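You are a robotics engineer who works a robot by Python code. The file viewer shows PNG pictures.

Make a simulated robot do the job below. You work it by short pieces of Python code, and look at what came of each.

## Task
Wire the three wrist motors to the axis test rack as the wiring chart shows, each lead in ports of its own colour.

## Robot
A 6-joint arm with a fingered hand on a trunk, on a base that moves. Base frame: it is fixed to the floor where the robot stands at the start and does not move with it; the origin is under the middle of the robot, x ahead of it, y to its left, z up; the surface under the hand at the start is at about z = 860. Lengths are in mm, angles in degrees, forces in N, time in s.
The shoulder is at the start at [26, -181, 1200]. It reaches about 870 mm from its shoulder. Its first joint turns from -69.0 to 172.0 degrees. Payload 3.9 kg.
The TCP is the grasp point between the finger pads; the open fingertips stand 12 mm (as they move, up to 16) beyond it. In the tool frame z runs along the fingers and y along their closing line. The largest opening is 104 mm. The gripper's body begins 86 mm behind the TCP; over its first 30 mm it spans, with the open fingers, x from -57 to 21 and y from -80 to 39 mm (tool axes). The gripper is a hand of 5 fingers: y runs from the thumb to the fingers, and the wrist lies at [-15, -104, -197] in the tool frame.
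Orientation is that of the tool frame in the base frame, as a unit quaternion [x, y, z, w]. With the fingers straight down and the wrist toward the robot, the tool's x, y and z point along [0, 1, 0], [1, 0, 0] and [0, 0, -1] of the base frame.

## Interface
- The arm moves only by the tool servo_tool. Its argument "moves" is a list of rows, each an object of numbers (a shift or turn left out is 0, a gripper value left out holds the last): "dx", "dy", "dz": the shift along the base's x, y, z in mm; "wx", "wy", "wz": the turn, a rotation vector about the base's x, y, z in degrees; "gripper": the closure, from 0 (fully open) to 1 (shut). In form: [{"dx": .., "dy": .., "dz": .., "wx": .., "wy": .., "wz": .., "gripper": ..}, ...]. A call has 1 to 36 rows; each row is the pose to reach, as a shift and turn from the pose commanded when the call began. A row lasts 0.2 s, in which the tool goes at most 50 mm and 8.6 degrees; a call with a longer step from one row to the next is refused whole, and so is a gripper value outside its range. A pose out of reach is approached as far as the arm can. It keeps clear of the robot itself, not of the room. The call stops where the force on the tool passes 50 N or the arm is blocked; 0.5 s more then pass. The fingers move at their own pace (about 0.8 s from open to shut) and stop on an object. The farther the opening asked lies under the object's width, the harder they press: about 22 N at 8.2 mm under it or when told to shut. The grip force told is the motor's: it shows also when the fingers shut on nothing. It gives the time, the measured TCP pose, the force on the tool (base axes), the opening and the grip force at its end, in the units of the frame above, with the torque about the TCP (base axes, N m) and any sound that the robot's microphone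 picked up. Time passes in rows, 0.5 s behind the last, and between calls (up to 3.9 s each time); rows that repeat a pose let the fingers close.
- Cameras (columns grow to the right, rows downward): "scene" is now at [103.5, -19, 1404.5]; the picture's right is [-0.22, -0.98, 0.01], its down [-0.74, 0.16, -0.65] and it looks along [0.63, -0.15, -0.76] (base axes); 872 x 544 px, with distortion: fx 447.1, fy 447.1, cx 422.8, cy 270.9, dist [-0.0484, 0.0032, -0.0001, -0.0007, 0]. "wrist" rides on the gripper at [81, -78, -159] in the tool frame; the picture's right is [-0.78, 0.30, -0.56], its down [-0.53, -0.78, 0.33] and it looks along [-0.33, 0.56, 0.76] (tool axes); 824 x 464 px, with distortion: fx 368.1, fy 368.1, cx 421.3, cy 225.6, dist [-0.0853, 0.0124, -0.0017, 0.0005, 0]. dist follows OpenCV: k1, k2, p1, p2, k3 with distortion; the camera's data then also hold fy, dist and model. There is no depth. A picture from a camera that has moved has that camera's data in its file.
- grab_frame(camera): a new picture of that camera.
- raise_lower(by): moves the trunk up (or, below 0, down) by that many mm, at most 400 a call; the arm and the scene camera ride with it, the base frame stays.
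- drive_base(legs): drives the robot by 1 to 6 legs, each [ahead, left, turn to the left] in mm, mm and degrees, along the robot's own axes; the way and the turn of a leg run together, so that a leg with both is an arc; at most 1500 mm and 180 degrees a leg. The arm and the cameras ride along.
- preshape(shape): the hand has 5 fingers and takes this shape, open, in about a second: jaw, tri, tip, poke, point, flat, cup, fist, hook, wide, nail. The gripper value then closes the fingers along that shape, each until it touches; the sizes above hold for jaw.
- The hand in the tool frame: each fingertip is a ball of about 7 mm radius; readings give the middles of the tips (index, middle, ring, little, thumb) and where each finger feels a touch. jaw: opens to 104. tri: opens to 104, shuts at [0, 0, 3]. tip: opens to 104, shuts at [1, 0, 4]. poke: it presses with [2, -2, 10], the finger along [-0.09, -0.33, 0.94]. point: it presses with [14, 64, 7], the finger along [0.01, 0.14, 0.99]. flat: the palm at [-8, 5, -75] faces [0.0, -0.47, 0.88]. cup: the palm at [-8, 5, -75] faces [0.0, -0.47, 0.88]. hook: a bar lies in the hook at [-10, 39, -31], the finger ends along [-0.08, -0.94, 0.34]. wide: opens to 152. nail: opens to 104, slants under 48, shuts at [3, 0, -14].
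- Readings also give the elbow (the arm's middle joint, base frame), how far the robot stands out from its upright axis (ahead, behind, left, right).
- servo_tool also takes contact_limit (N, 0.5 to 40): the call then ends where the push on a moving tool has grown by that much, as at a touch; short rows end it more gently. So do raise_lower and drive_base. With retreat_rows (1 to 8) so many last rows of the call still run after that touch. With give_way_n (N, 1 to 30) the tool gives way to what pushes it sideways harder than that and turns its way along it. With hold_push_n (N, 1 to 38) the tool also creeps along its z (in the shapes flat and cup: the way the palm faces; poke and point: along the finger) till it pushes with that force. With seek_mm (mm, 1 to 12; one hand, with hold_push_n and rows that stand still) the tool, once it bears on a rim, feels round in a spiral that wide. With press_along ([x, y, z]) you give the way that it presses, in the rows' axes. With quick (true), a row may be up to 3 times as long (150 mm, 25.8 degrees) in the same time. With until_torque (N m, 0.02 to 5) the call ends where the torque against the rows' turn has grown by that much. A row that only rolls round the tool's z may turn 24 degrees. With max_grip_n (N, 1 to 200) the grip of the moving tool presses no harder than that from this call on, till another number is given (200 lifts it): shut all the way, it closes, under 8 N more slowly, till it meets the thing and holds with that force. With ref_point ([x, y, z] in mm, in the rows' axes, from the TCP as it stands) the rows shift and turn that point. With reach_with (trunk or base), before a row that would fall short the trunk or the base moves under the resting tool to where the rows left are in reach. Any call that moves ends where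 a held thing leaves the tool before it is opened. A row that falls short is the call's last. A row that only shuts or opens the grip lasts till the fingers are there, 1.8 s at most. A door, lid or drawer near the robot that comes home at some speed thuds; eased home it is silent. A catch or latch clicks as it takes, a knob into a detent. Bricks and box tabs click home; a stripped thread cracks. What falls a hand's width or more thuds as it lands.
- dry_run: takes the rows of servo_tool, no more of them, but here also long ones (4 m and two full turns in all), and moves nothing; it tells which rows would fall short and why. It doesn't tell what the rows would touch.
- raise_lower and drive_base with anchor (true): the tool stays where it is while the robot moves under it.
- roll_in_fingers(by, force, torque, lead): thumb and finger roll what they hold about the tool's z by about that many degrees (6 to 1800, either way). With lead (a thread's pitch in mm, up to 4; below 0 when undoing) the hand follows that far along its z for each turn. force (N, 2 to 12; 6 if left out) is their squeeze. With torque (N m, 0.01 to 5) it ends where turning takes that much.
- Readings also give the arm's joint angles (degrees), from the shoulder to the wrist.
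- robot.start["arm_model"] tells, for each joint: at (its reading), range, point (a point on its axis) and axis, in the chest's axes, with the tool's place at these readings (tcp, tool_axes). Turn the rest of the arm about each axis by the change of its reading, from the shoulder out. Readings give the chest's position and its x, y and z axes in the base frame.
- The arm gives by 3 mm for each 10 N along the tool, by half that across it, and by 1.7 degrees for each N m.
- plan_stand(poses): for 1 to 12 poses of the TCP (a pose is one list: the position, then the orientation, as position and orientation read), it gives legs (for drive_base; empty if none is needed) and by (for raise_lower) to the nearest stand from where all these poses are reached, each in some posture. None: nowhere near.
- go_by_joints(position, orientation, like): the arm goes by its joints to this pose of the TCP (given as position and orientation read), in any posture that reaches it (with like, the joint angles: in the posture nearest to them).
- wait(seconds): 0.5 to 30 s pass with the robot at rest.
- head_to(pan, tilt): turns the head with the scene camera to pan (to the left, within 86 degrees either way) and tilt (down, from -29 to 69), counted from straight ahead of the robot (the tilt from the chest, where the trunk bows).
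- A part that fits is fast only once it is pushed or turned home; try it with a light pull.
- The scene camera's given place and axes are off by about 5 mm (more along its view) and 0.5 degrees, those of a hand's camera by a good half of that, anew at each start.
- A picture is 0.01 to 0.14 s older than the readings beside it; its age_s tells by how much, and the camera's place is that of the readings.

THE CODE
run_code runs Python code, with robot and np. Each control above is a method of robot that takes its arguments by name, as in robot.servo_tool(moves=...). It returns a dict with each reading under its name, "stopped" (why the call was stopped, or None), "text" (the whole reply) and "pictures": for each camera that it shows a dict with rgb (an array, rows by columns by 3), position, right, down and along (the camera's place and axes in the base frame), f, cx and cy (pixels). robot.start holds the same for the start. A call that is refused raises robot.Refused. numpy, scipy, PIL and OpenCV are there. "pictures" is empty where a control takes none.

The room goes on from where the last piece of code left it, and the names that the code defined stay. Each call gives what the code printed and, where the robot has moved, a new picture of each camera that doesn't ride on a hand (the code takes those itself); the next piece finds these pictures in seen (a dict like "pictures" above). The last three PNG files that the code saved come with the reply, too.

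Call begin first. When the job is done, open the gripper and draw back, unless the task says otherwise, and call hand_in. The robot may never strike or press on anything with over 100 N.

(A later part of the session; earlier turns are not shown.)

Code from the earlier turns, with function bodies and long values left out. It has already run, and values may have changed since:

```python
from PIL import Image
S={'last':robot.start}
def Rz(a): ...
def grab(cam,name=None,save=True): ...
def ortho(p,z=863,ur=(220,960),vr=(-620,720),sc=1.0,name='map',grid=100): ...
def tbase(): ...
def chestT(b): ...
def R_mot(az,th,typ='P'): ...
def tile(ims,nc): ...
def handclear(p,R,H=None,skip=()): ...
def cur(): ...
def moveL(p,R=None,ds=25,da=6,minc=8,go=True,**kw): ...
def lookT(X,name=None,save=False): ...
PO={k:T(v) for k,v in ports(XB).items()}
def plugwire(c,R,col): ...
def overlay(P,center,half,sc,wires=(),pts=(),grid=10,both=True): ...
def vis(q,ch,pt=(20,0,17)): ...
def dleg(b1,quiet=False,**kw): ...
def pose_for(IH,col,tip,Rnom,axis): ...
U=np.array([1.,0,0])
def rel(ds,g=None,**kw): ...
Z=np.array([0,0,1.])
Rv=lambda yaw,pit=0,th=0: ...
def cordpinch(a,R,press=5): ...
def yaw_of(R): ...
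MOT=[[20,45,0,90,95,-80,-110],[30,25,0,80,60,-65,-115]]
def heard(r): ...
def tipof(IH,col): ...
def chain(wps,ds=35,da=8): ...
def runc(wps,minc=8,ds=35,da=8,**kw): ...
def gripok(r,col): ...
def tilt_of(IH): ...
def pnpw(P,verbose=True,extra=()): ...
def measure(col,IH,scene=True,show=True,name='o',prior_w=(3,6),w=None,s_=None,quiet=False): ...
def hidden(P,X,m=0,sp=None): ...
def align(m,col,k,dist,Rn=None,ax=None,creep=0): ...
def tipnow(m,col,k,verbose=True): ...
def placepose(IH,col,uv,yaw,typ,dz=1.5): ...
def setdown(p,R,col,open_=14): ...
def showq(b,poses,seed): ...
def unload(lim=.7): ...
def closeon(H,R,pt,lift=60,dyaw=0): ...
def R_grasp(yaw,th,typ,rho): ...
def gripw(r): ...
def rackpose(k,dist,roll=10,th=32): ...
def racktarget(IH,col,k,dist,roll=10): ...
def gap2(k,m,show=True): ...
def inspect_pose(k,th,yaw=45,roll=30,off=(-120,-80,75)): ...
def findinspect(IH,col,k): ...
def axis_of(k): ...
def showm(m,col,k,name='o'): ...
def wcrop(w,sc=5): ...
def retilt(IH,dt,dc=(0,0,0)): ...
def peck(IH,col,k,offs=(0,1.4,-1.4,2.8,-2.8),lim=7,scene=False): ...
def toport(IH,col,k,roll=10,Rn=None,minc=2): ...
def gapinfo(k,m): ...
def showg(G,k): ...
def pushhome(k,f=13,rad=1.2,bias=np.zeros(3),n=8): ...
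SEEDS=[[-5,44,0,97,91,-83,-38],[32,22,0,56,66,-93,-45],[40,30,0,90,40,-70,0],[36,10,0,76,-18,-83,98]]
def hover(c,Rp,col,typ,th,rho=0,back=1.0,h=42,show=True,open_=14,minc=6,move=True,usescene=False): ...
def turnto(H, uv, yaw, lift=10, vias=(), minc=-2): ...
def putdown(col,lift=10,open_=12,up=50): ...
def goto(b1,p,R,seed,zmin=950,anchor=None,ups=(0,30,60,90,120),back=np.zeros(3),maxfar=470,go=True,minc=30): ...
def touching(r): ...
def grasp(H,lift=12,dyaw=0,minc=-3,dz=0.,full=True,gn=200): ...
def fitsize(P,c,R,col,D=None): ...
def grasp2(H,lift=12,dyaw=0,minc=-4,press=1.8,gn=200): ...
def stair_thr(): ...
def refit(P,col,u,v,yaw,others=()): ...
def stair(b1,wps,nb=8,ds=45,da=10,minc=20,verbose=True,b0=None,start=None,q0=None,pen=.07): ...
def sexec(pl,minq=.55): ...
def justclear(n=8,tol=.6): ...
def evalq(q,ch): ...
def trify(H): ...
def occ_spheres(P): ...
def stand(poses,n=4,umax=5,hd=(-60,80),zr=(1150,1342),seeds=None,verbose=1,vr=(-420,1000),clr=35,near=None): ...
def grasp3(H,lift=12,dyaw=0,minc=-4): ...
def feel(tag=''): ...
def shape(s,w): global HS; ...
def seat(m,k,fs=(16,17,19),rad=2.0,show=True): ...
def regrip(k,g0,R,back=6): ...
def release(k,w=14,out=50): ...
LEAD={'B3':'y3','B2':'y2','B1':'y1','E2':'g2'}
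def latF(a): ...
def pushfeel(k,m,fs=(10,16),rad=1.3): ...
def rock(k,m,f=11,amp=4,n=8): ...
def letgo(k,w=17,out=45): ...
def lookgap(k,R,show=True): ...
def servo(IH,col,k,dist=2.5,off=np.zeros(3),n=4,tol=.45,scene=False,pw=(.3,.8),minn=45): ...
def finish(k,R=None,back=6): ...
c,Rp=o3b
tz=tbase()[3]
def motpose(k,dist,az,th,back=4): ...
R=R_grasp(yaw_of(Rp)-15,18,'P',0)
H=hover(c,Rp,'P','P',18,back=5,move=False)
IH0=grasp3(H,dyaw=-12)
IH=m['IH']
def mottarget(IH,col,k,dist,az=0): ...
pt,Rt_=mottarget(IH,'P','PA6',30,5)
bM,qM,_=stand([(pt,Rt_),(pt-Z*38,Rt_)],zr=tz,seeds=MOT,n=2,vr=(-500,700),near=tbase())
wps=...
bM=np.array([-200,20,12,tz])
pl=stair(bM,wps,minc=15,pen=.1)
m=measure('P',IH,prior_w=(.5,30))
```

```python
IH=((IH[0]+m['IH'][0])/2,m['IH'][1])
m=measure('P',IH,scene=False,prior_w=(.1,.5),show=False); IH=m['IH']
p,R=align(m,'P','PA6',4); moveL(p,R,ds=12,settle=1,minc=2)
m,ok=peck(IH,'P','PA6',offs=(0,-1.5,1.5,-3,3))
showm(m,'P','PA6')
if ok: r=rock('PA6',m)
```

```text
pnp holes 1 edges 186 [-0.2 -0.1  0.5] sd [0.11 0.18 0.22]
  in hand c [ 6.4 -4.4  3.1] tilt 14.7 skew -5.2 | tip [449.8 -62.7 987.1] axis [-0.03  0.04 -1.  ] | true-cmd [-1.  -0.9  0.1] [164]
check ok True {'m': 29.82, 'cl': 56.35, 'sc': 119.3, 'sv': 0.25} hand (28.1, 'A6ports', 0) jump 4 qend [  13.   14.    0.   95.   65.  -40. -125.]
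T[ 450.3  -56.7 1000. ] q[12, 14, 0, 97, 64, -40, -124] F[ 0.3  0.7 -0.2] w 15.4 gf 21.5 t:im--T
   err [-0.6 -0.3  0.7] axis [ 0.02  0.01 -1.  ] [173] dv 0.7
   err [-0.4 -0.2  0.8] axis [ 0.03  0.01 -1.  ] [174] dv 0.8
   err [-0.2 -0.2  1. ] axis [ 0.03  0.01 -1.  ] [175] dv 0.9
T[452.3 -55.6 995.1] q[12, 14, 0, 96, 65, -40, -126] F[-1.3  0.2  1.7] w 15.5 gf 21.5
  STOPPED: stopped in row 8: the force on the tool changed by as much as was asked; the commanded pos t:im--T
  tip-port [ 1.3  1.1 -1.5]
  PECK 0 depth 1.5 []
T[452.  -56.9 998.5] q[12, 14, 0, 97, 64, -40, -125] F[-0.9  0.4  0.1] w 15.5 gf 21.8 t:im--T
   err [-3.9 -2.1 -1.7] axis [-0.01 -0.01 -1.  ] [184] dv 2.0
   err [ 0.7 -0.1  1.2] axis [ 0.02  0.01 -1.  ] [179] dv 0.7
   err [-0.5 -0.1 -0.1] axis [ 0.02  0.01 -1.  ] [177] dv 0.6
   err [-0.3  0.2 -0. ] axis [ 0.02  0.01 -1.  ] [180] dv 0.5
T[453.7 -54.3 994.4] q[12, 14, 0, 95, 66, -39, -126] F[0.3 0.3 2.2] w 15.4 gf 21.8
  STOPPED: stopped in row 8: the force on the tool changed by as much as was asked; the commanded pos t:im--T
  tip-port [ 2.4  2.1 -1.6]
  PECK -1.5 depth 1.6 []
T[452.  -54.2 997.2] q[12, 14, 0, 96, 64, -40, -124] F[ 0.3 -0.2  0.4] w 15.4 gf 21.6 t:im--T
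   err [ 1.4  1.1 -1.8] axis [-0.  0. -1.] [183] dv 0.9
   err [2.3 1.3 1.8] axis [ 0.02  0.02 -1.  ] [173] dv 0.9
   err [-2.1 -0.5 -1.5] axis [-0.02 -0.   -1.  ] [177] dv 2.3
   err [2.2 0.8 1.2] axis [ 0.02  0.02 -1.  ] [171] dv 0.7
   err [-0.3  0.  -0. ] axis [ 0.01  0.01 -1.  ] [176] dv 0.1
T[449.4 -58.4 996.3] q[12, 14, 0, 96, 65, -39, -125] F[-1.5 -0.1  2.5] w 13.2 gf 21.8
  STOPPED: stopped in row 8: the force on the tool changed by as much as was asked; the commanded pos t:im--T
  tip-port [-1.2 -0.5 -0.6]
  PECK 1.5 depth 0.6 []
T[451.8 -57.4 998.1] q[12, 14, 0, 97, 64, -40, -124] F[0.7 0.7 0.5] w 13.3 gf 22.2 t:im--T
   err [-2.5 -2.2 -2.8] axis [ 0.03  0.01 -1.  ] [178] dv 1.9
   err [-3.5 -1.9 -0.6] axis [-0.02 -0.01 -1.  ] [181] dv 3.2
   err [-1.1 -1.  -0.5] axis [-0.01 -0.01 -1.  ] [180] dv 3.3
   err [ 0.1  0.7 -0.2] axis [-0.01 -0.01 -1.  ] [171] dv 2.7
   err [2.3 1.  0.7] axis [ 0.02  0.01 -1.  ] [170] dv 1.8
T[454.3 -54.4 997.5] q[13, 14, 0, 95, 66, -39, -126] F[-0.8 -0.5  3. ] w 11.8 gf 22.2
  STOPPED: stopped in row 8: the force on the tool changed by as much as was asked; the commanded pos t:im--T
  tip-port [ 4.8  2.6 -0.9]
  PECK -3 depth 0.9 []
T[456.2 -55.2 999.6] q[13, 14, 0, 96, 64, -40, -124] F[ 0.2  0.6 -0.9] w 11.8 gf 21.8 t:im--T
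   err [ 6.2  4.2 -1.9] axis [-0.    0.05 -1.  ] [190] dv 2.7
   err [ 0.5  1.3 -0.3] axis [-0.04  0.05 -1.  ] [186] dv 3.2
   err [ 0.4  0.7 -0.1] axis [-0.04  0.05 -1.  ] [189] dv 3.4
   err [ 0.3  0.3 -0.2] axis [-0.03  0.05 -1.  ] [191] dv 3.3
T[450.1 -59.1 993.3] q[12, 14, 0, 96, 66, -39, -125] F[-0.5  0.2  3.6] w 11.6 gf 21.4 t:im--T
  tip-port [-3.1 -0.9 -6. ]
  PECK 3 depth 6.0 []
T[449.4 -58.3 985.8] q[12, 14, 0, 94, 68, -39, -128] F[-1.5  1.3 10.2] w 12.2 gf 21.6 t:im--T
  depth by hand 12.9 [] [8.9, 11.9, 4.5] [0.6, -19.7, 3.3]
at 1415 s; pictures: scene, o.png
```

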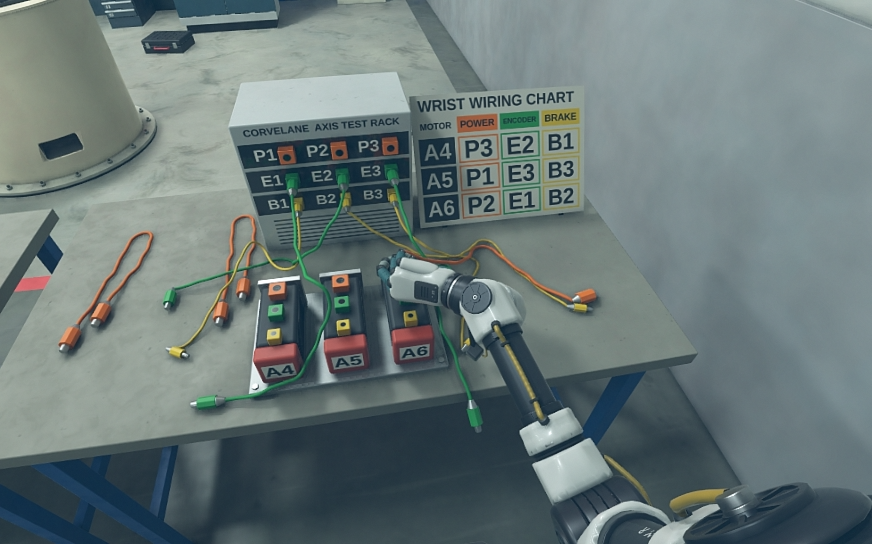

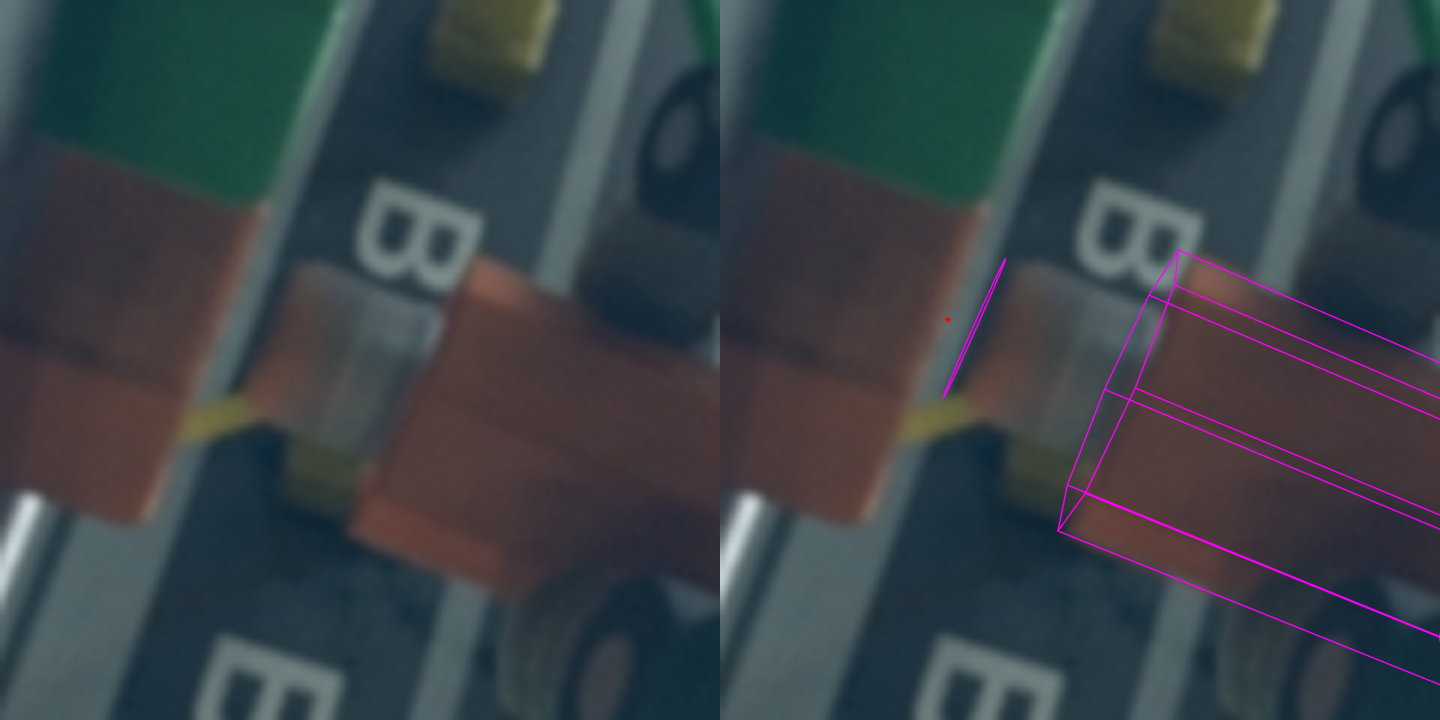

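```python
w=grab('wrist','w'); feel()
```

```text
    TCP [449.4 -58.4 985.8] F [-1.7  1.2 10.1] tips [8.9, 11.9, 4.5] [-7.9, 12.8, 3.6] [0.6, -19.7, 3.3] touch [[9.0, 7.9, 4.6], [-9.0, 8.7, 3.5], [-0.5, -16.1, 3.1]]
at 1416 s; pictures: scene, w.png
```

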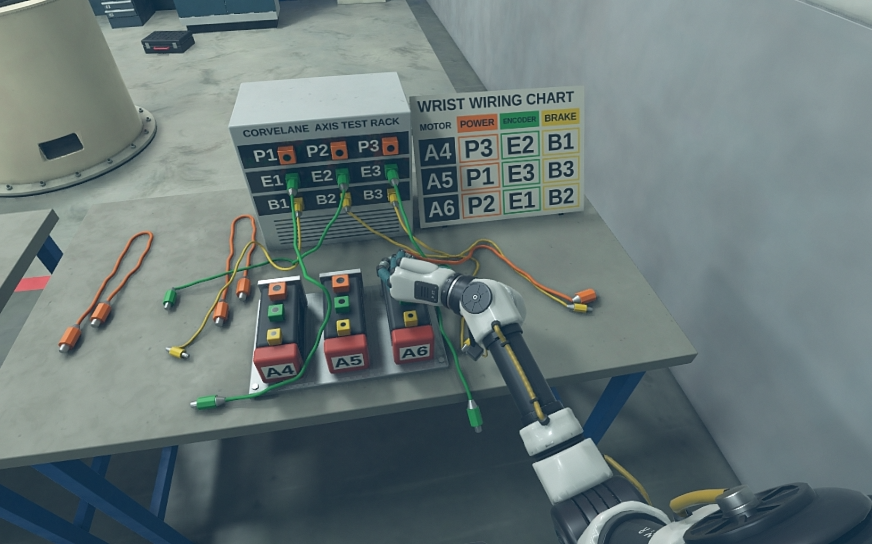

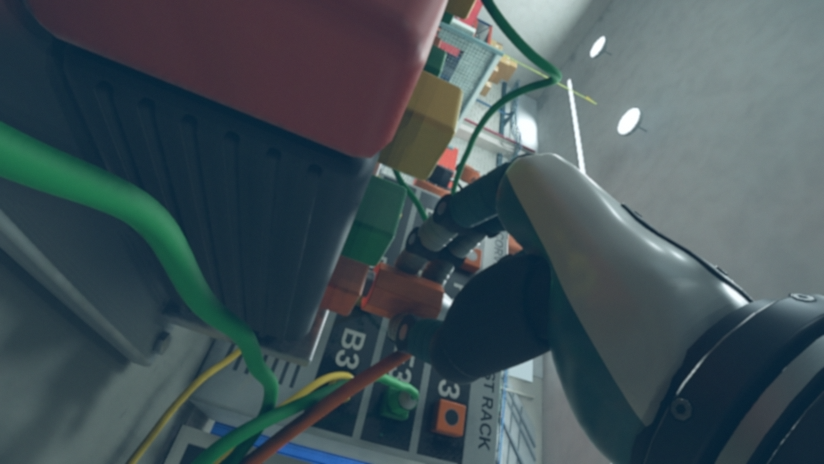

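```python
G=gapinfo('PA6',m); showg(G,'PA6'); print(S['last']['text'])
```

```text
gap 3.0 axis [-0.01  0.01 -1.  ] body off [-3.7 -2.4  0. ] in hand [ 6.7 -5.3  1.5] [129]
clock: 1415.9
position: [388.3, -233.7, 985.8]
orientation: [0.154, 0.775, -0.062, 0.61]
force: [-1.6, 1.7, 11.2]
mean force: [-1.13, 1.76, 10.1]
wrist_torque: [-0.03, 0.05, -0.01]
grip_width: 12.1
grasp_force: 22.1
shape: tri
fingertips: [[8.9, 11.9, 4.5], [-7.9, 12.8, 3.6], [-25.1, -4.0, -65.6], [-36.9, -4.0, -70.9], [0.6, -19.7, 3.3]]
touch: [[9.0, 7.9, 4.6], [-9.0, 8.7, 3.5], -, -, [-0.5, -16.1, 3.1]]
joint angles: [11.9, 14.2, 0.0, 94.5, 67.6, -38.8, -127.9]
elbow: [-123.1, -179.1, 1029.6]
trunk travel left (down, up): [-442.0, 15.0]
robot x, y, heading: [-178.4, 100.6, -11.2]
stands out: [636.0, 307.0, 284.0, 361.0]
chest position: [-204.5, 104.0, 1339.7]
chest axes: [[0.9804, -0.1972, -0.0001], [0.1972, 0.9804, 0.0018], [-0.0003, -0.0018, 1.0]]
head pan, tilt: [-21.9, 45.0]
at 1416 s; pictures: o.png
```

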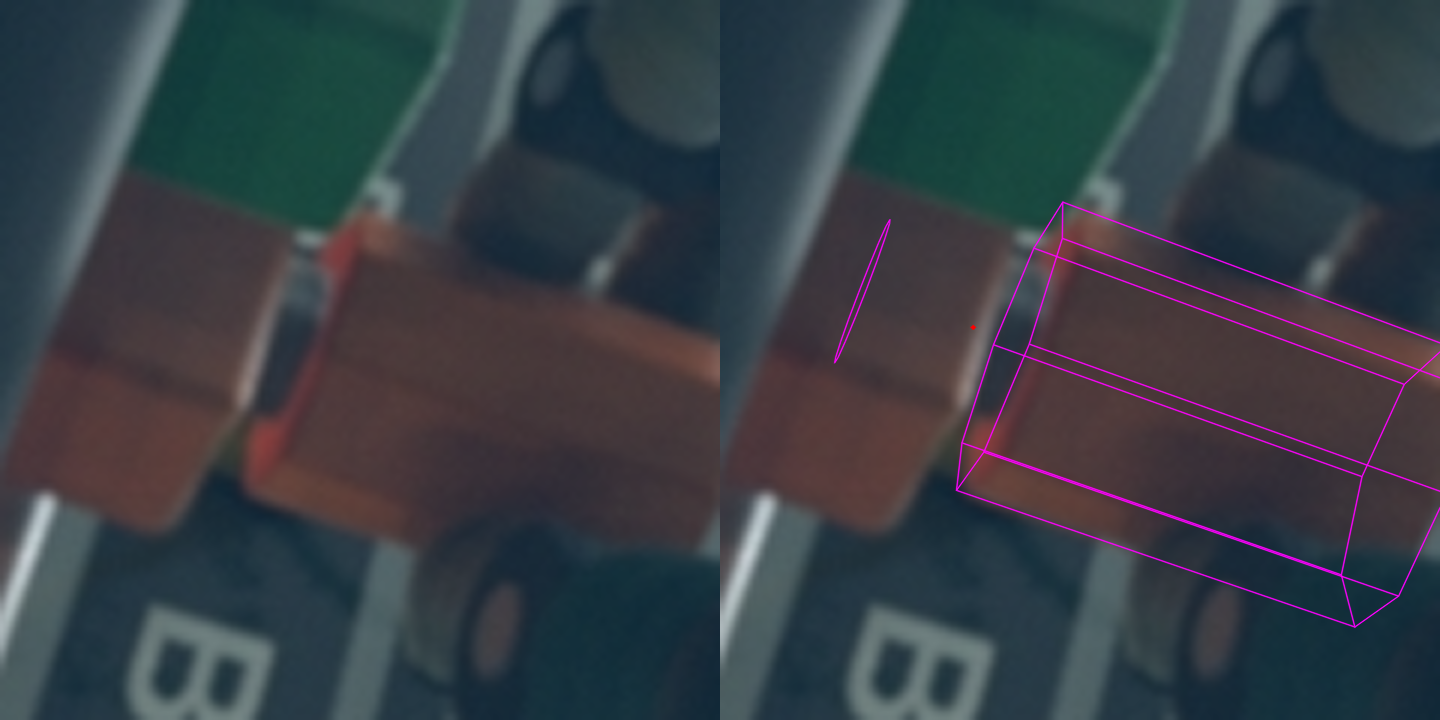

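```python
sn=pushfeel('PA6',m,fs=(16,)); G=gapinfo('PA6',m); showg(G,'PA6')
```

```text
T[449.8 -57.2 980.8] q[12, 14, 0, 94, 69, -38, -130] F[-2.   0.5 14.1] w 12.2 gf 22.2 t:im--T
  heard: snap
   ['heard: snap']
  depth by hand 17.9 thumb [0.6, -19.7, 3.3]
  gap -0.2 axis [ 0.05 -0.01 -1.  ] body off [-1.1 -0.7  0. ] in hand [ 4.1 -3.7  4.6] [81]
at 1419 s; pictures: scene, o.png
```

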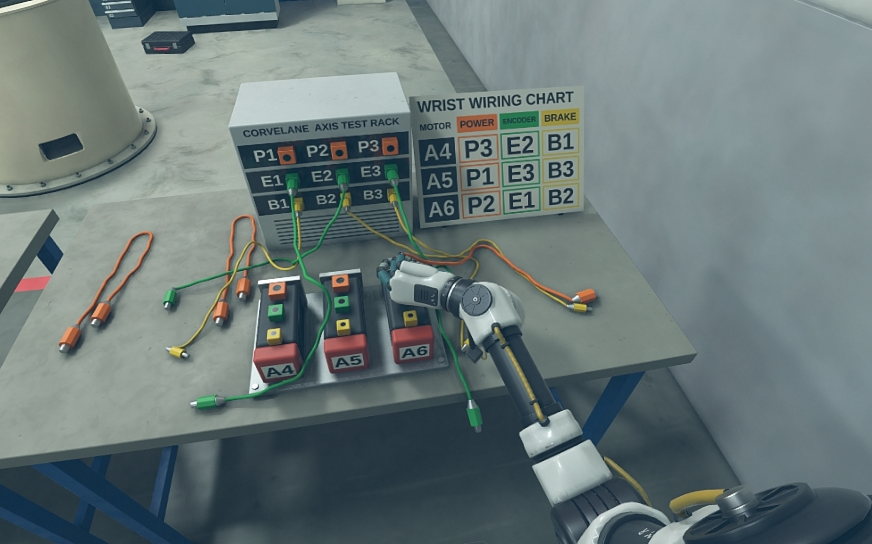

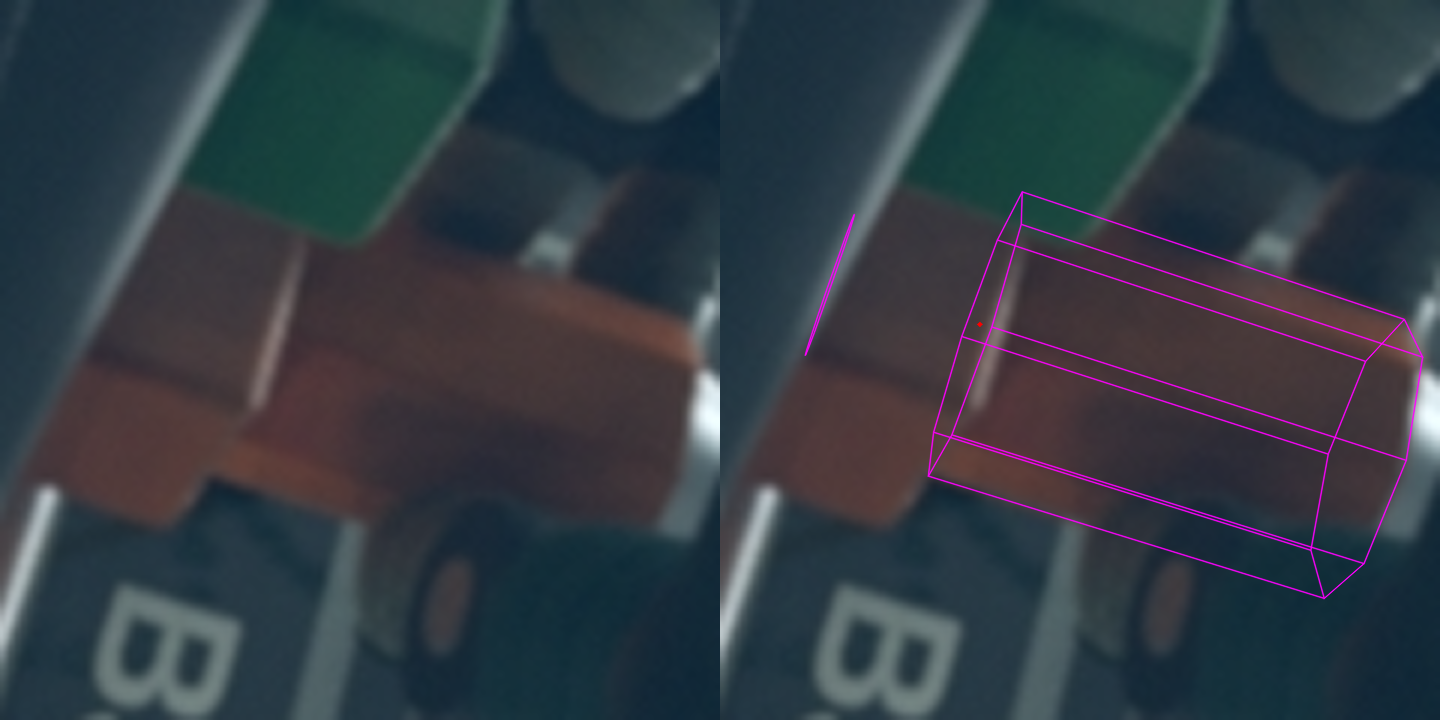

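```python
LEAD['PA6']='o3'
release('PA6')
rel([Z*20,Z*40-U*10,Z*60-U*30,Z*70-U*60],contact_limit=6)
w=grab('wrist','w')
```

```text
T[449.6 -59.7 980.7] q[12, 14, 0, 94, 68, -38, -129] F[-2.5 -1.3  8.8] w 12.9 gf 22.2 t:im--T
T[447.8 -59.6 981.4] q[12, 14, 0, 94, 67, -39, -129] F[-1.2 -1.6  6.4] w 12.7 gf 21.6 t:im--T
T[450.6 -59.  982. ] q[12, 14, 0, 94, 67, -39, -129] F[-0.5 -0.6 -0.9] w 37.8 gf 0.0 mF[-0.6 -0.2  0.5]
T[ 401.1  -65.4 1019.7] q[3, 16, 0, 110, 59, -40, -116] F[ 0.1 -0.2 -0.3] w 37.5 gf 0.1
   []
T[ 340.8  -63.9 1090.7] q[-3, 18, 0, 129, 47, -46, -98] F[ 0.3 -0.2  0.1] w 37.5 gf 0.1
at 1432 s; pictures: scene, w.png
```

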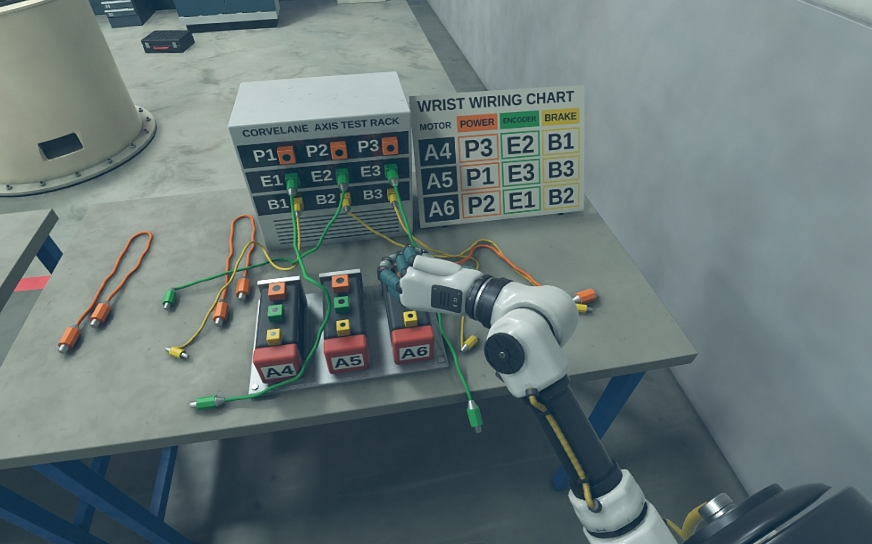

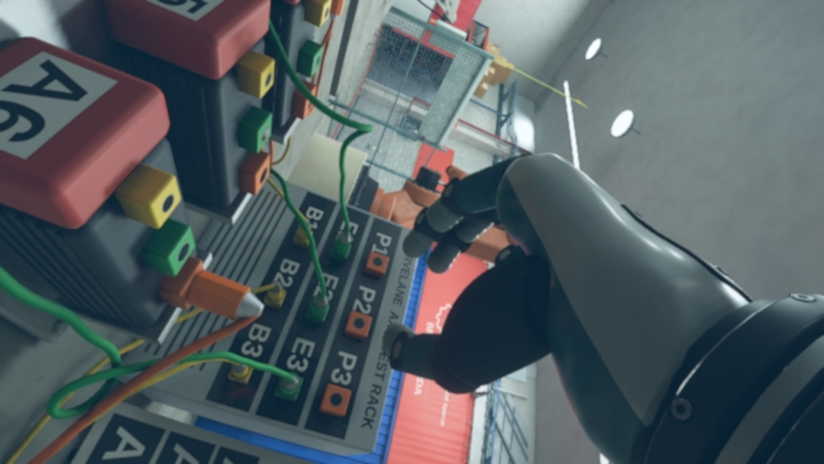

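```python
s=lookT(np.array([330,250,870.]),'s',True)
ortho(s,868,(200,700),(-100,650),1.6,'map')
c,Rp=refit(s,'E',285,300,90); print(c,yaw_of(Rp))
Image.fromarray(tile(overlay(s,c,40,8,plugwire(c,Rp,'E'),grid=0),2)).save('o.png')
print(tbase(),SEEDS,MOT)
```

```text
fit E [291.2 294.6 869.9] axis [ 0.04  1.   -0.01] yaw 87.9 n [53] mad 0.21 sd [0.32 0.27 0.4  0.73 1.16]
[291.18 294.58 869.91] 87.8962168019259
[-203.77   20.62   12.44 1339.1 ] [[-5, 44, 0, 97, 91, -83, -38], [32, 22, 0, 56, 66, -93, -45], [40, 30, 0, 90, 40, -70, 0], [36, 10, 0, 76, -18, -83, 98]] [[20, 45, 0, 90, 95, -80, -110], [30, 25, 0, 80, 60, -65, -115]]
at 1433 s; pictures: scene, s.png, map.png, o.png
```

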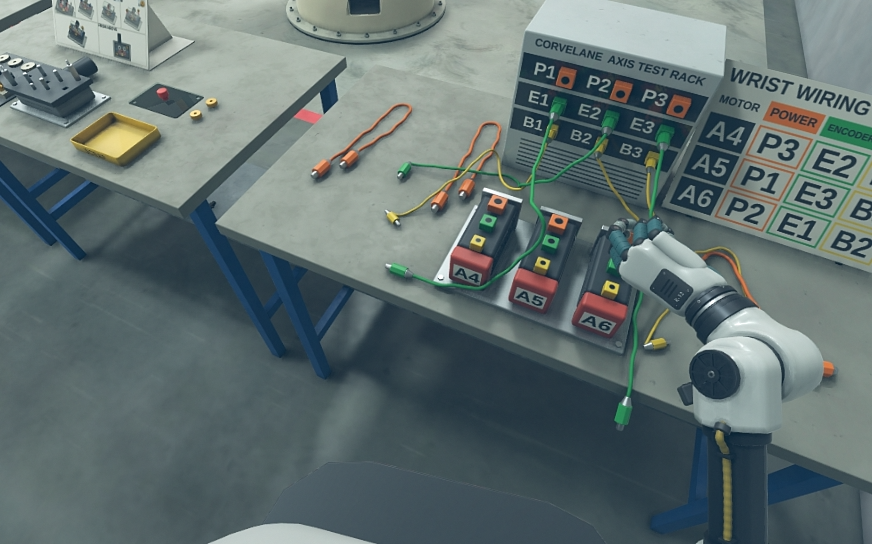

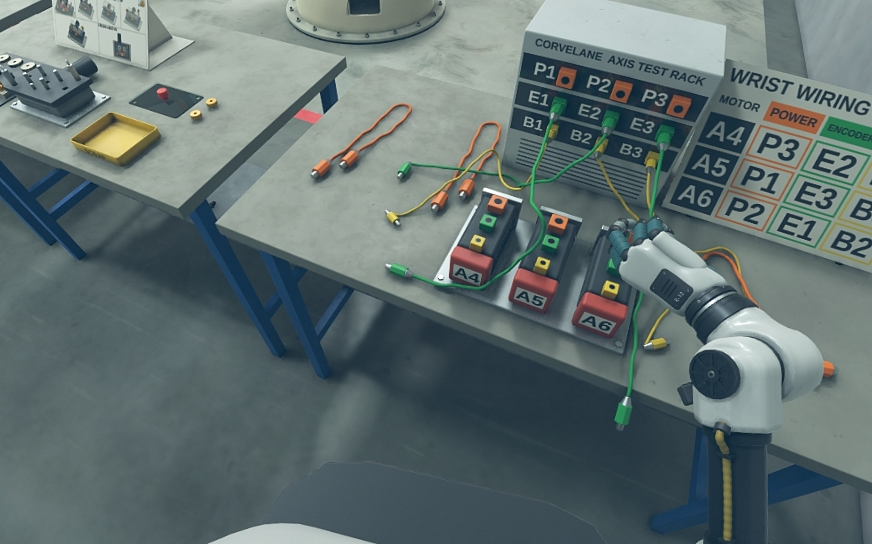

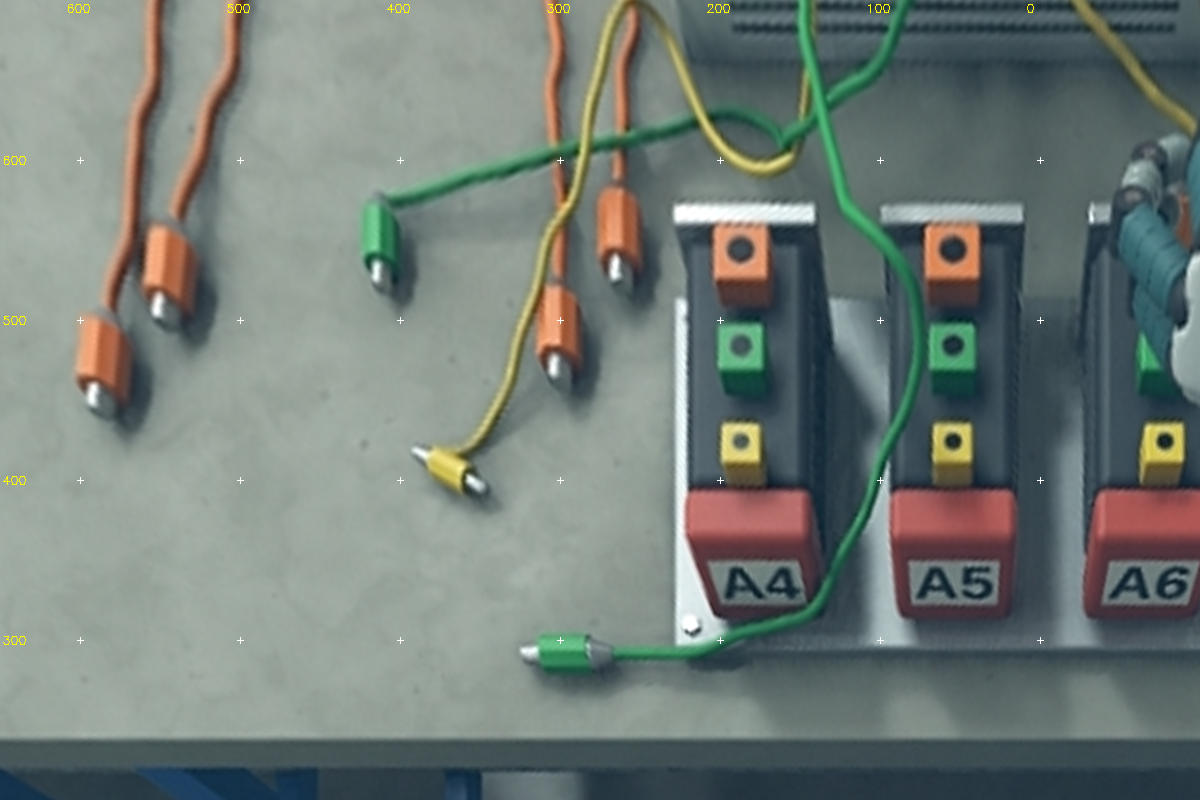

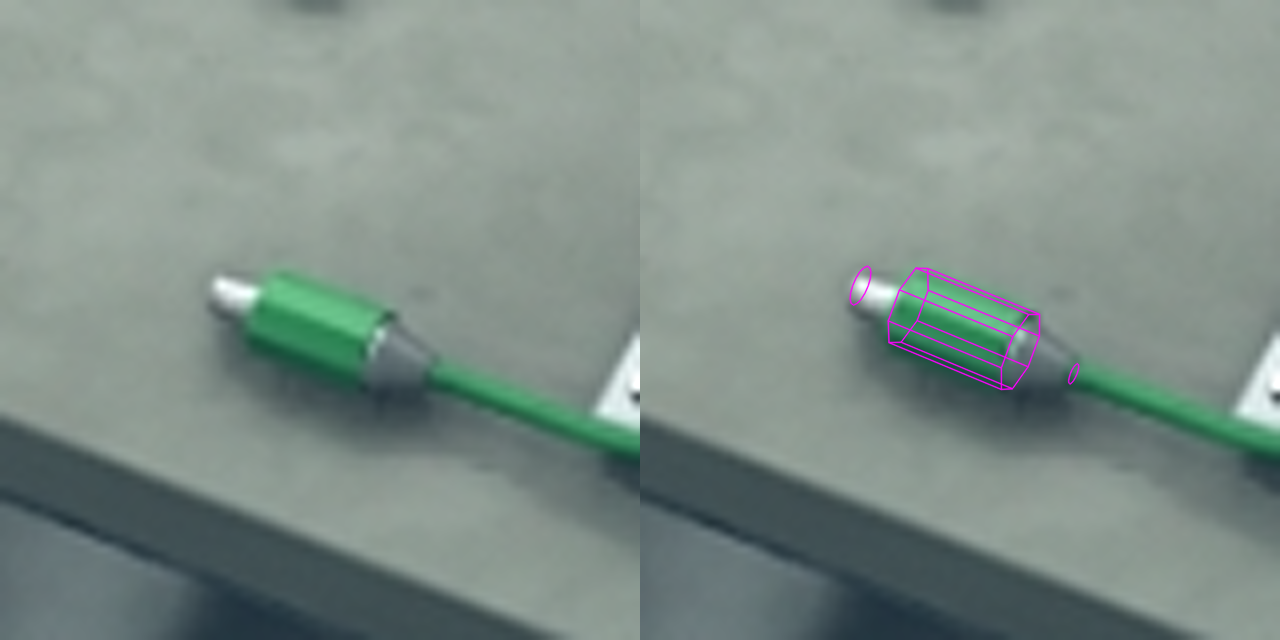

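```python
Rg=R_grasp(88,12,'P',0); pg=np.r_[c[:2],874]
b,qs,cost=stand([(pg,Rg),(pg+Z*60,Rg),(pg+Z*230+np.array([30,-30,0]),Rv(120,-0,12))],n=4,zr=1339,near=tbase())
pm,Rm=motpose('EA6',3,10,12)
b2,qs2,cost2=stand([(pm,Rm),(pm+np.array([120,50,200]),Rm)],n=2,zr=1339,seeds=MOT,near=tbase())
for az in (-10,0,10,20,30):
    print(az,handclear(*motpose('EA6',-13,az,12)))
```

```text
cost 0.6 base [-398.  211.   32. 1339.]
       [32, 4, 0, 58, -9, -54, 40] m 25 cl 66 sc 167 sv 0.34 det -1.1
       [33, 5, 0, 69, -7, -65, 37] m 26 cl 108 sc 173 sv 0.40 det -1.3
       [49, 19, 0, 74, 27, -87, 3] m 28 cl 234 sc 259 sv 0.34 det -1.3
  cost 0.0 base [-203.   28.   11. 1339.]
       [5, 17, 0, 104, 70, -42, -132] m 31 cl 64 sc 110 sv 0.26 det -0.8
       [38, 8, 0, 94, 51, -61, -113] m 31 cl 180 sc 193 sv 0.37 det -1.1
-10 (3.4, 'A6ports', 0)
0 (3.4, 'A6ports', 0)
10 (3.2, 'A6ports', 0)
20 (3.0, 'A6ports', 0)
30 (2.9, 'A6ports', 0)
at 1433 s; pictures: none, as the robot has not moved
```

```python
for nr in ([-200,400,15],[-150,500,5],[-300,300,20]):
    b,qs,cost=stand([(pg,Rg),(pg+Z*60,Rg),(pg+Z*230+np.array([30,-30,0]),Rv(120,-0,12))],n=2,zr=1339,near=nr)
    p0,R0=cur()
    wps=[(np.array([330,40,1150.]),Rv(150,0,12+45)),(np.array([300,200,1100.]),Rv(110,0,12)),(pg+Z*110,Rg)]
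    pl=stair(b,wps)
```

```text
cost 0.1 base [-252.  467.   16. 1339.]
       [2, 18, 0, 100, 14, -63, 26] m 31 cl 66 sc 110 sv 0.43 det -0.9
       [4, 21, 0, 109, 16, -73, 29] m 35 cl 108 sc 125 sv 0.37 det -0.8
       [23, 47, 0, 107, 63, -87, 8] m 28 cl 234 sc 259 sv 0.25 det -0.6
  stair quality 0.43 hand 75 [('a', 17), ('b', [-252.0, 467.0, 16.0]), ('a', 7)] qend [  6.  24.   0. 115.  19. -81.  32.]
  cost 176.6 base [-450.  286.   22. 1339.]
       [51, 3, 0, 27, -4, -39, 28] m 25 cl 68 sc 225 sv 0.12 det -0.4
       [47, 3, 0, 45, -2, -54, 27] m 26 cl 108 sc 224 sv 0.24 det -0.9
       [81, 22, 0, 3, -145, 59, 143] m 1 cl 233 sc 313 sv 0.01 det -0.1
  stair quality 0.45 hand 75 [('a', 17), ('b', [-358.0, 186.0, 18.0]), ('a', 2), ('b', [-450.0, 286.0, 22.0]), ('a', 5)] qend [ 48.   3.   0.  53.  -2. -63.  26.]
  cost 0.1 base [-314.  343.   29. 1339.]
       [8, 15, 0, 92, 4, -63, 37] m 29 cl 66 sc 110 sv 0.45 det -1.1
       [10, 17, 0, 101, 6, -73, 38] m 33 cl 108 sc 123 sv 0.42 det -1.0
       [26, 43, 0, 104, 52, -87, 16] m 28 cl 234 sc 255 sv 0.27 det -0.7
  stair quality 0.42 hand 75 [('a', 16), ('b', [-314.0, 343.0, 29.0]), ('a', 8)] qend [ 13.  19.   0. 107.   8. -82.  39.]
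at 1433 s; pictures: none, as the robot has not moved
```

```python
b=np.array([-252,467,16,1339.])
wps=[(np.array([330,20,1130.]),Rv(160,0,12-45)),(np.array([300,200,1080.]),Rv(110,0,12)),(pg+Z*110,Rg)]
pl=stair(b,wps)
if pl and pl['qual']>.6:
    shape('tri',33); sexec(pl)
    H=hover(c,Rp,'E','P',12,back=3.5)
```

```text
stair quality 0.94 hand 75 [('b', [-210.0, 76.0, 13.0]), ('a', 1), ('b', [-216.0, 132.0, 13.0]), ('a', 3), ('b', [-222.0, 188.0, 14.0]), ('a', 3), ('b', [-234.0, 300.0, 15.0]), ('a', 6), ('b', [-252.0, 467.0, 16.0]), ('a', 3)] qend [  7.  24.   0. 114.  19. -81.  32.]
T[ 341.2  -64.2 1090.5] q[-3, 18, 0, 129, 47, -45, -98] F[ 0.9 -0.   0. ] w 29.7 gf 0.1 mF[0.1 0.1 0. ]
T[ 338.9  -48.6 1097.8] q[-3, 29, 0, 131, 43, -47, -78] F[-1.  -0.3 -0.1] w 30.6 gf 0.1
T[ 333.     4.1 1121. ] q[18, 18, 0, 129, 32, -89, -54] F[-0.1 -0.4  0.1] w 30.6 gf 0.0
T[ 323.6   72.4 1115.6] q[25, 11, 0, 125, 25, -104, -33] F[ 0.1 -0.4 -0.2] w 30.6 gf 0.1
T[ 298.   225.  1056.7] q[22, 3, 0, 117, 12, -102, 10] F[-0.2 -0.1 -0.1] w 30.6 gf 0.1
T[292.7 294.7 983.6] q[7, 24, 0, 114, 19, -81, 32] F[-0.5 -0.3  0.5] w 30.6 gf 0.1
check ok True {'m': 30.6, 'cl': 107.38, 'sc': 105.5, 'sv': 0.34} hand (35.0, 'A4body', 29) jump 3 qend [  1.  18.   0. 109.  13. -71.  28.]
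T[272.6 300.6 914.8] q[1, 19, 0, 110, 14, -71, 29] F[-0.5  0.1  0.4] w 30.6 gf 0.1 mF[-0.1  0.1  0.1]
  fit E [291.4 294.9 870. ] axis [ 0.01  1.   -0.05] yaw 89.2 n [148] mad 0.30 sd [0.05 0.08 0.03 0.56 0.33]
  cam-cmd [ 0.1 -0.4 -0.9] shift [0.2 0.3 0. ]
at 1461 s; pictures: scene, o.png
```

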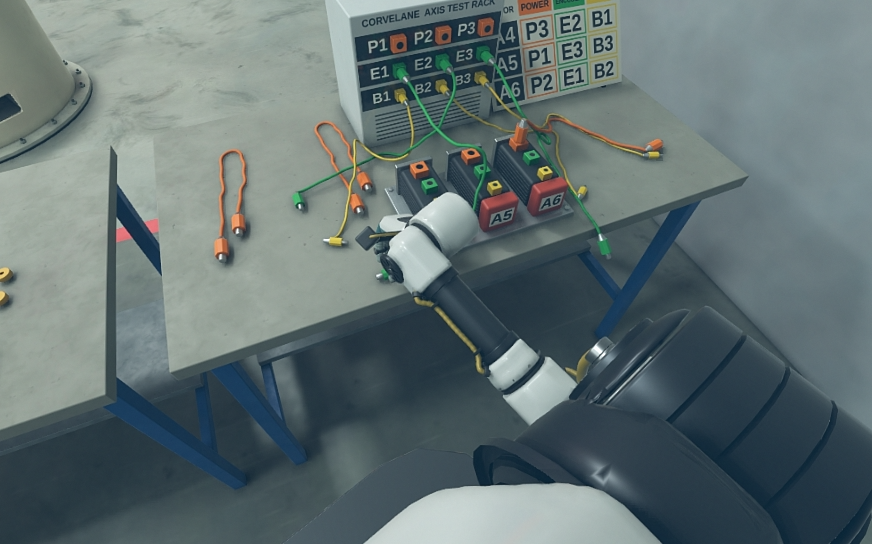

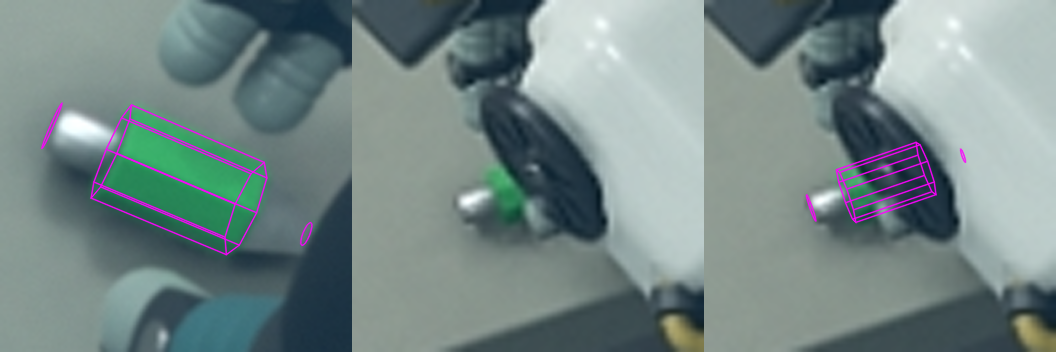

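```python
IH0=grasp3(H); print(H['ok'])
m=measure('E',IH0,scene=False)
```

```text
check ok True {'m': 32.48, 'cl': 67.46, 'sc': 113.89, 'sv': 0.4} hand (7.6, 'table', 45) jump 4 qend [  3.  19.   0. 100.  16. -64.  25.]
T[292.9 292.3 880.8] q[2, 19, 0, 101, 16, -64, 25] F[-0.3  0.1 -0.8] w 30.6 gf 0.0
T[293.  292.4 874.8] q[3, 19, 0, 100, 16, -63, 25] F[ 1.  -1.2  1.5] w 30.7 gf 0.1
  STOPPED: stopped in row 7: the force on the tool changed by as much as was asked; the commanded pos t:-m---
    [None, [-12.8, 21.4, 11.4], None, None, None]
  clear at 875.2 (touch 874.8)
T[293.1 292.1 875.1] q[3, 19, 0, 100, 16, -63, 25] F[ 0.1 -0.6  0.7] w 13.8 gf 21.5 t:im--T mF[-0.  -0.1  0.1]
T[293.1 291.3 887.1] q[3, 20, 0, 102, 16, -65, 26] F[-0.  -1.4 -0.4] w 13.8 gf 21.9 t:im--T mF[-0.5  0.1 -0.5]
  IH [ 3.2 -0.3  5.5] touch widths [18.5 19.1 19.1 20. ] [[8.6, 10.5, 4.0], [-9.4, 9.9, 3.4], None, None, [-0.3, -9.5, 2.5]]
True
  pnp holes 4 edges 124 [-0.4  2.   0.2] sd [0.29 0.26 0.43]
  in hand c [ 4.9 -1.6  0.4] tilt 11.4 skew -2.1 | tip [289.6 323.8 888.2] axis [-0.02  1.    0.02] | true-cmd [-1.6 -0.3  0.3] [140]
at 1470 s; pictures: scene, o.png
```

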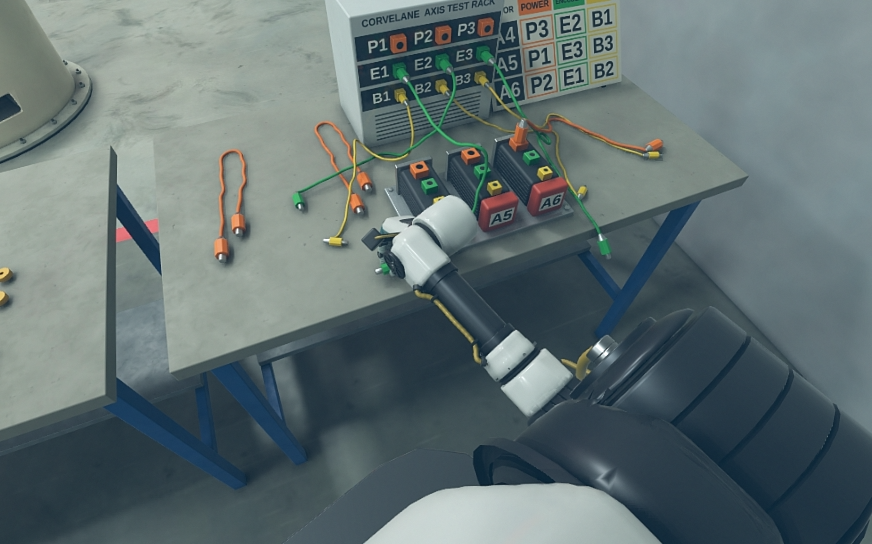

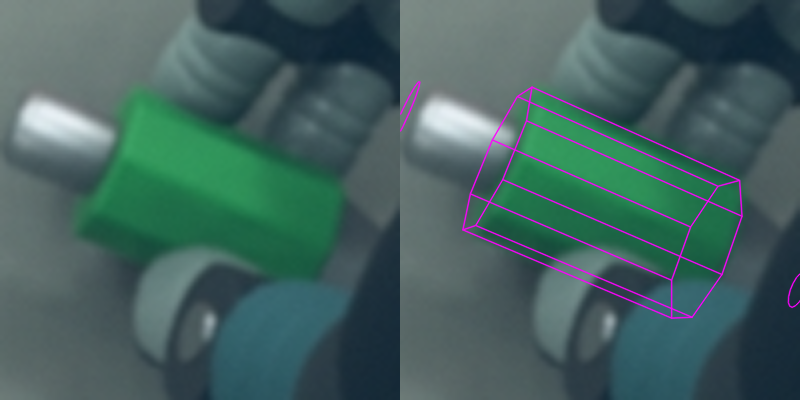

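```python
m=measure('E',IH0,scene=False,prior_w=(.3,30)); IH=m['IH']
b2=np.array([-203,28,11,1339.])
pm,Rm=mottarget(IH,'E','EA6',30,10)
wps=[(np.array([293,285,980.]),cur()[1]),(np.array([300,240,1130.]),Rv(105,0,12)),(np.array([380,140,1230.]),Rv(150,0,12-40)),(np.array([520,20,1220.]),Rv(185,0,12-80)),(np.array([530,-10,1100.]),Rm)]
pl=stair(b2,wps)
```

```text
pnp holes 4 edges 127 [-0.4  1.9  0.2] sd [0.28 0.26 0.41]
  in hand c [2.7 0.3 3.9] tilt 14.9 skew -1.2 | tip [291.9 322.4 882.7] axis [-0.    1.   -0.05] | true-cmd [-1.6 -0.2  0.3] [141]
  stair quality 1.00 hand 20 [('a', 2), ('b', [-248.0, 415.0, 16.0]), ('a', 16), ('b', [-203.0, 28.0, 11.0]), ('a', 4)] qend [  35.    8.    0.   83.   57.  -54. -123.]
at 1470 s; pictures: o.png
```

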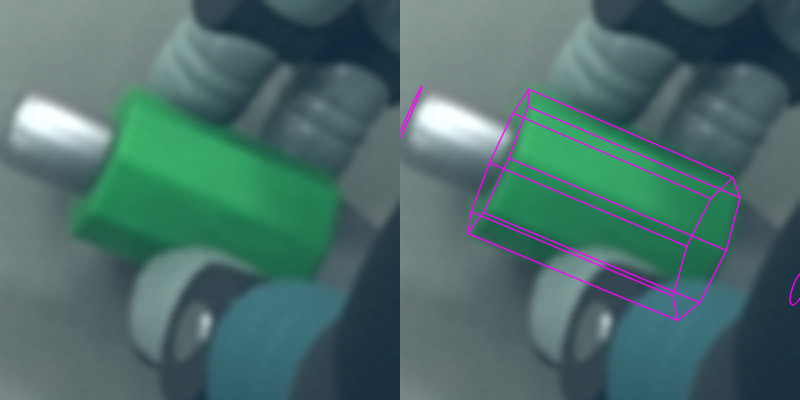

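```python
r=runc([(np.array([293,285,980.]),cur()[1])],contact_limit=4)
dleg([-248,415,16],quiet=True,anchor=True)
r=runc([(np.array([300,240,1130.]),Rv(105,0,12))],contact_limit=4)
if not r['stopped']: r=runc([(np.array([380,140,1230.]),Rv(150,0,12-40))])
s=lookT(np.array([450,100,1000.]),'s')
```

```text
check ok True {'m': 31.06, 'cl': 92.18, 'sc': 127.89, 'sv': 0.32} hand (19.5, 'A4body', 29) jump 5 qend [  7.  26.   0. 113.  21. -79.  31.]
T[293.1 285.7 979.4] q[6, 27, 0, 114, 22, -79, 32] F[-0.5  0.3 -0.4] w 13.5 gf 22.2 t:im--T
check ok True {'m': 19.5, 'cl': 167.75, 'sc': 118.57, 'sv': 0.22} hand (83.1, 'A4body', 45) jump 8 qend [ 23.  40.   0. 120.  48. -95.  28.]
T[ 302.4  240.2 1129.5] q[23, 40, 0, 120, 47, -96, 28] F[ 0.5 -0.6 -0.3] w 13.6 gf 22.2 t:im--T
check ok True {'m': 18.94, 'cl': 278.94, 'sc': 227.97, 'sv': 0.22} hand (178.0, 'A4ports', 45) jump 9 qend [ 40.  47.   0. 105.  56. -95. -38.]
T[ 381.5  140.7 1228.6] q[40, 48, 0, 106, 56, -94, -38] F[-0.1 -0.1 -1.1] w 13.5 gf 22.3 t:im--T
at 1487 s; pictures: scene
```

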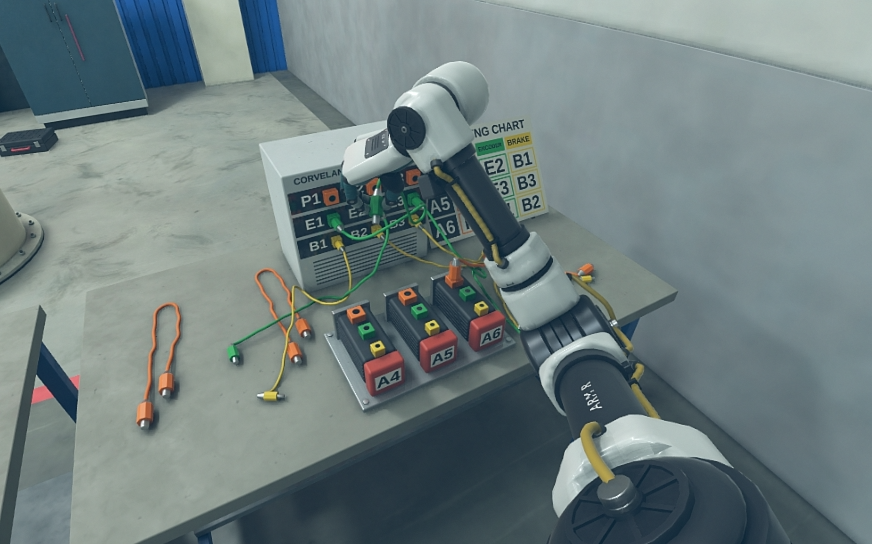

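```python
wps=[(np.array([520,20,1220.]),Rv(185,0,12-80)),(np.array([530,-10,1130.]),Rm)]
pl=stair(b2,wps); sexec(pl)
s=lookT(np.array([480,0,980.]),'s'); w=grab('wrist','w')
```

```text
stair quality 1.00 hand 90 [('a', 5), ('b', [-203.0, 28.0, 11.0]), ('a', 4)] qend [  36.    8.    0.   86.   54.  -56. -118.]
T[ 498.6   40.2 1220.2] q[47, 54, 0, 67, 86, -69, -112] F[0.1 0.7 0.3] w 13.6 gf 21.6 t:im--T
T[ 530.3  -11.8 1130.2] q[34, 9, 0, 89, 53, -56, -117] F[-0.2  1.3  0.4] w 13.5 gf 21.6 t:im--T
at 1501 s; pictures: scene, w.png
```

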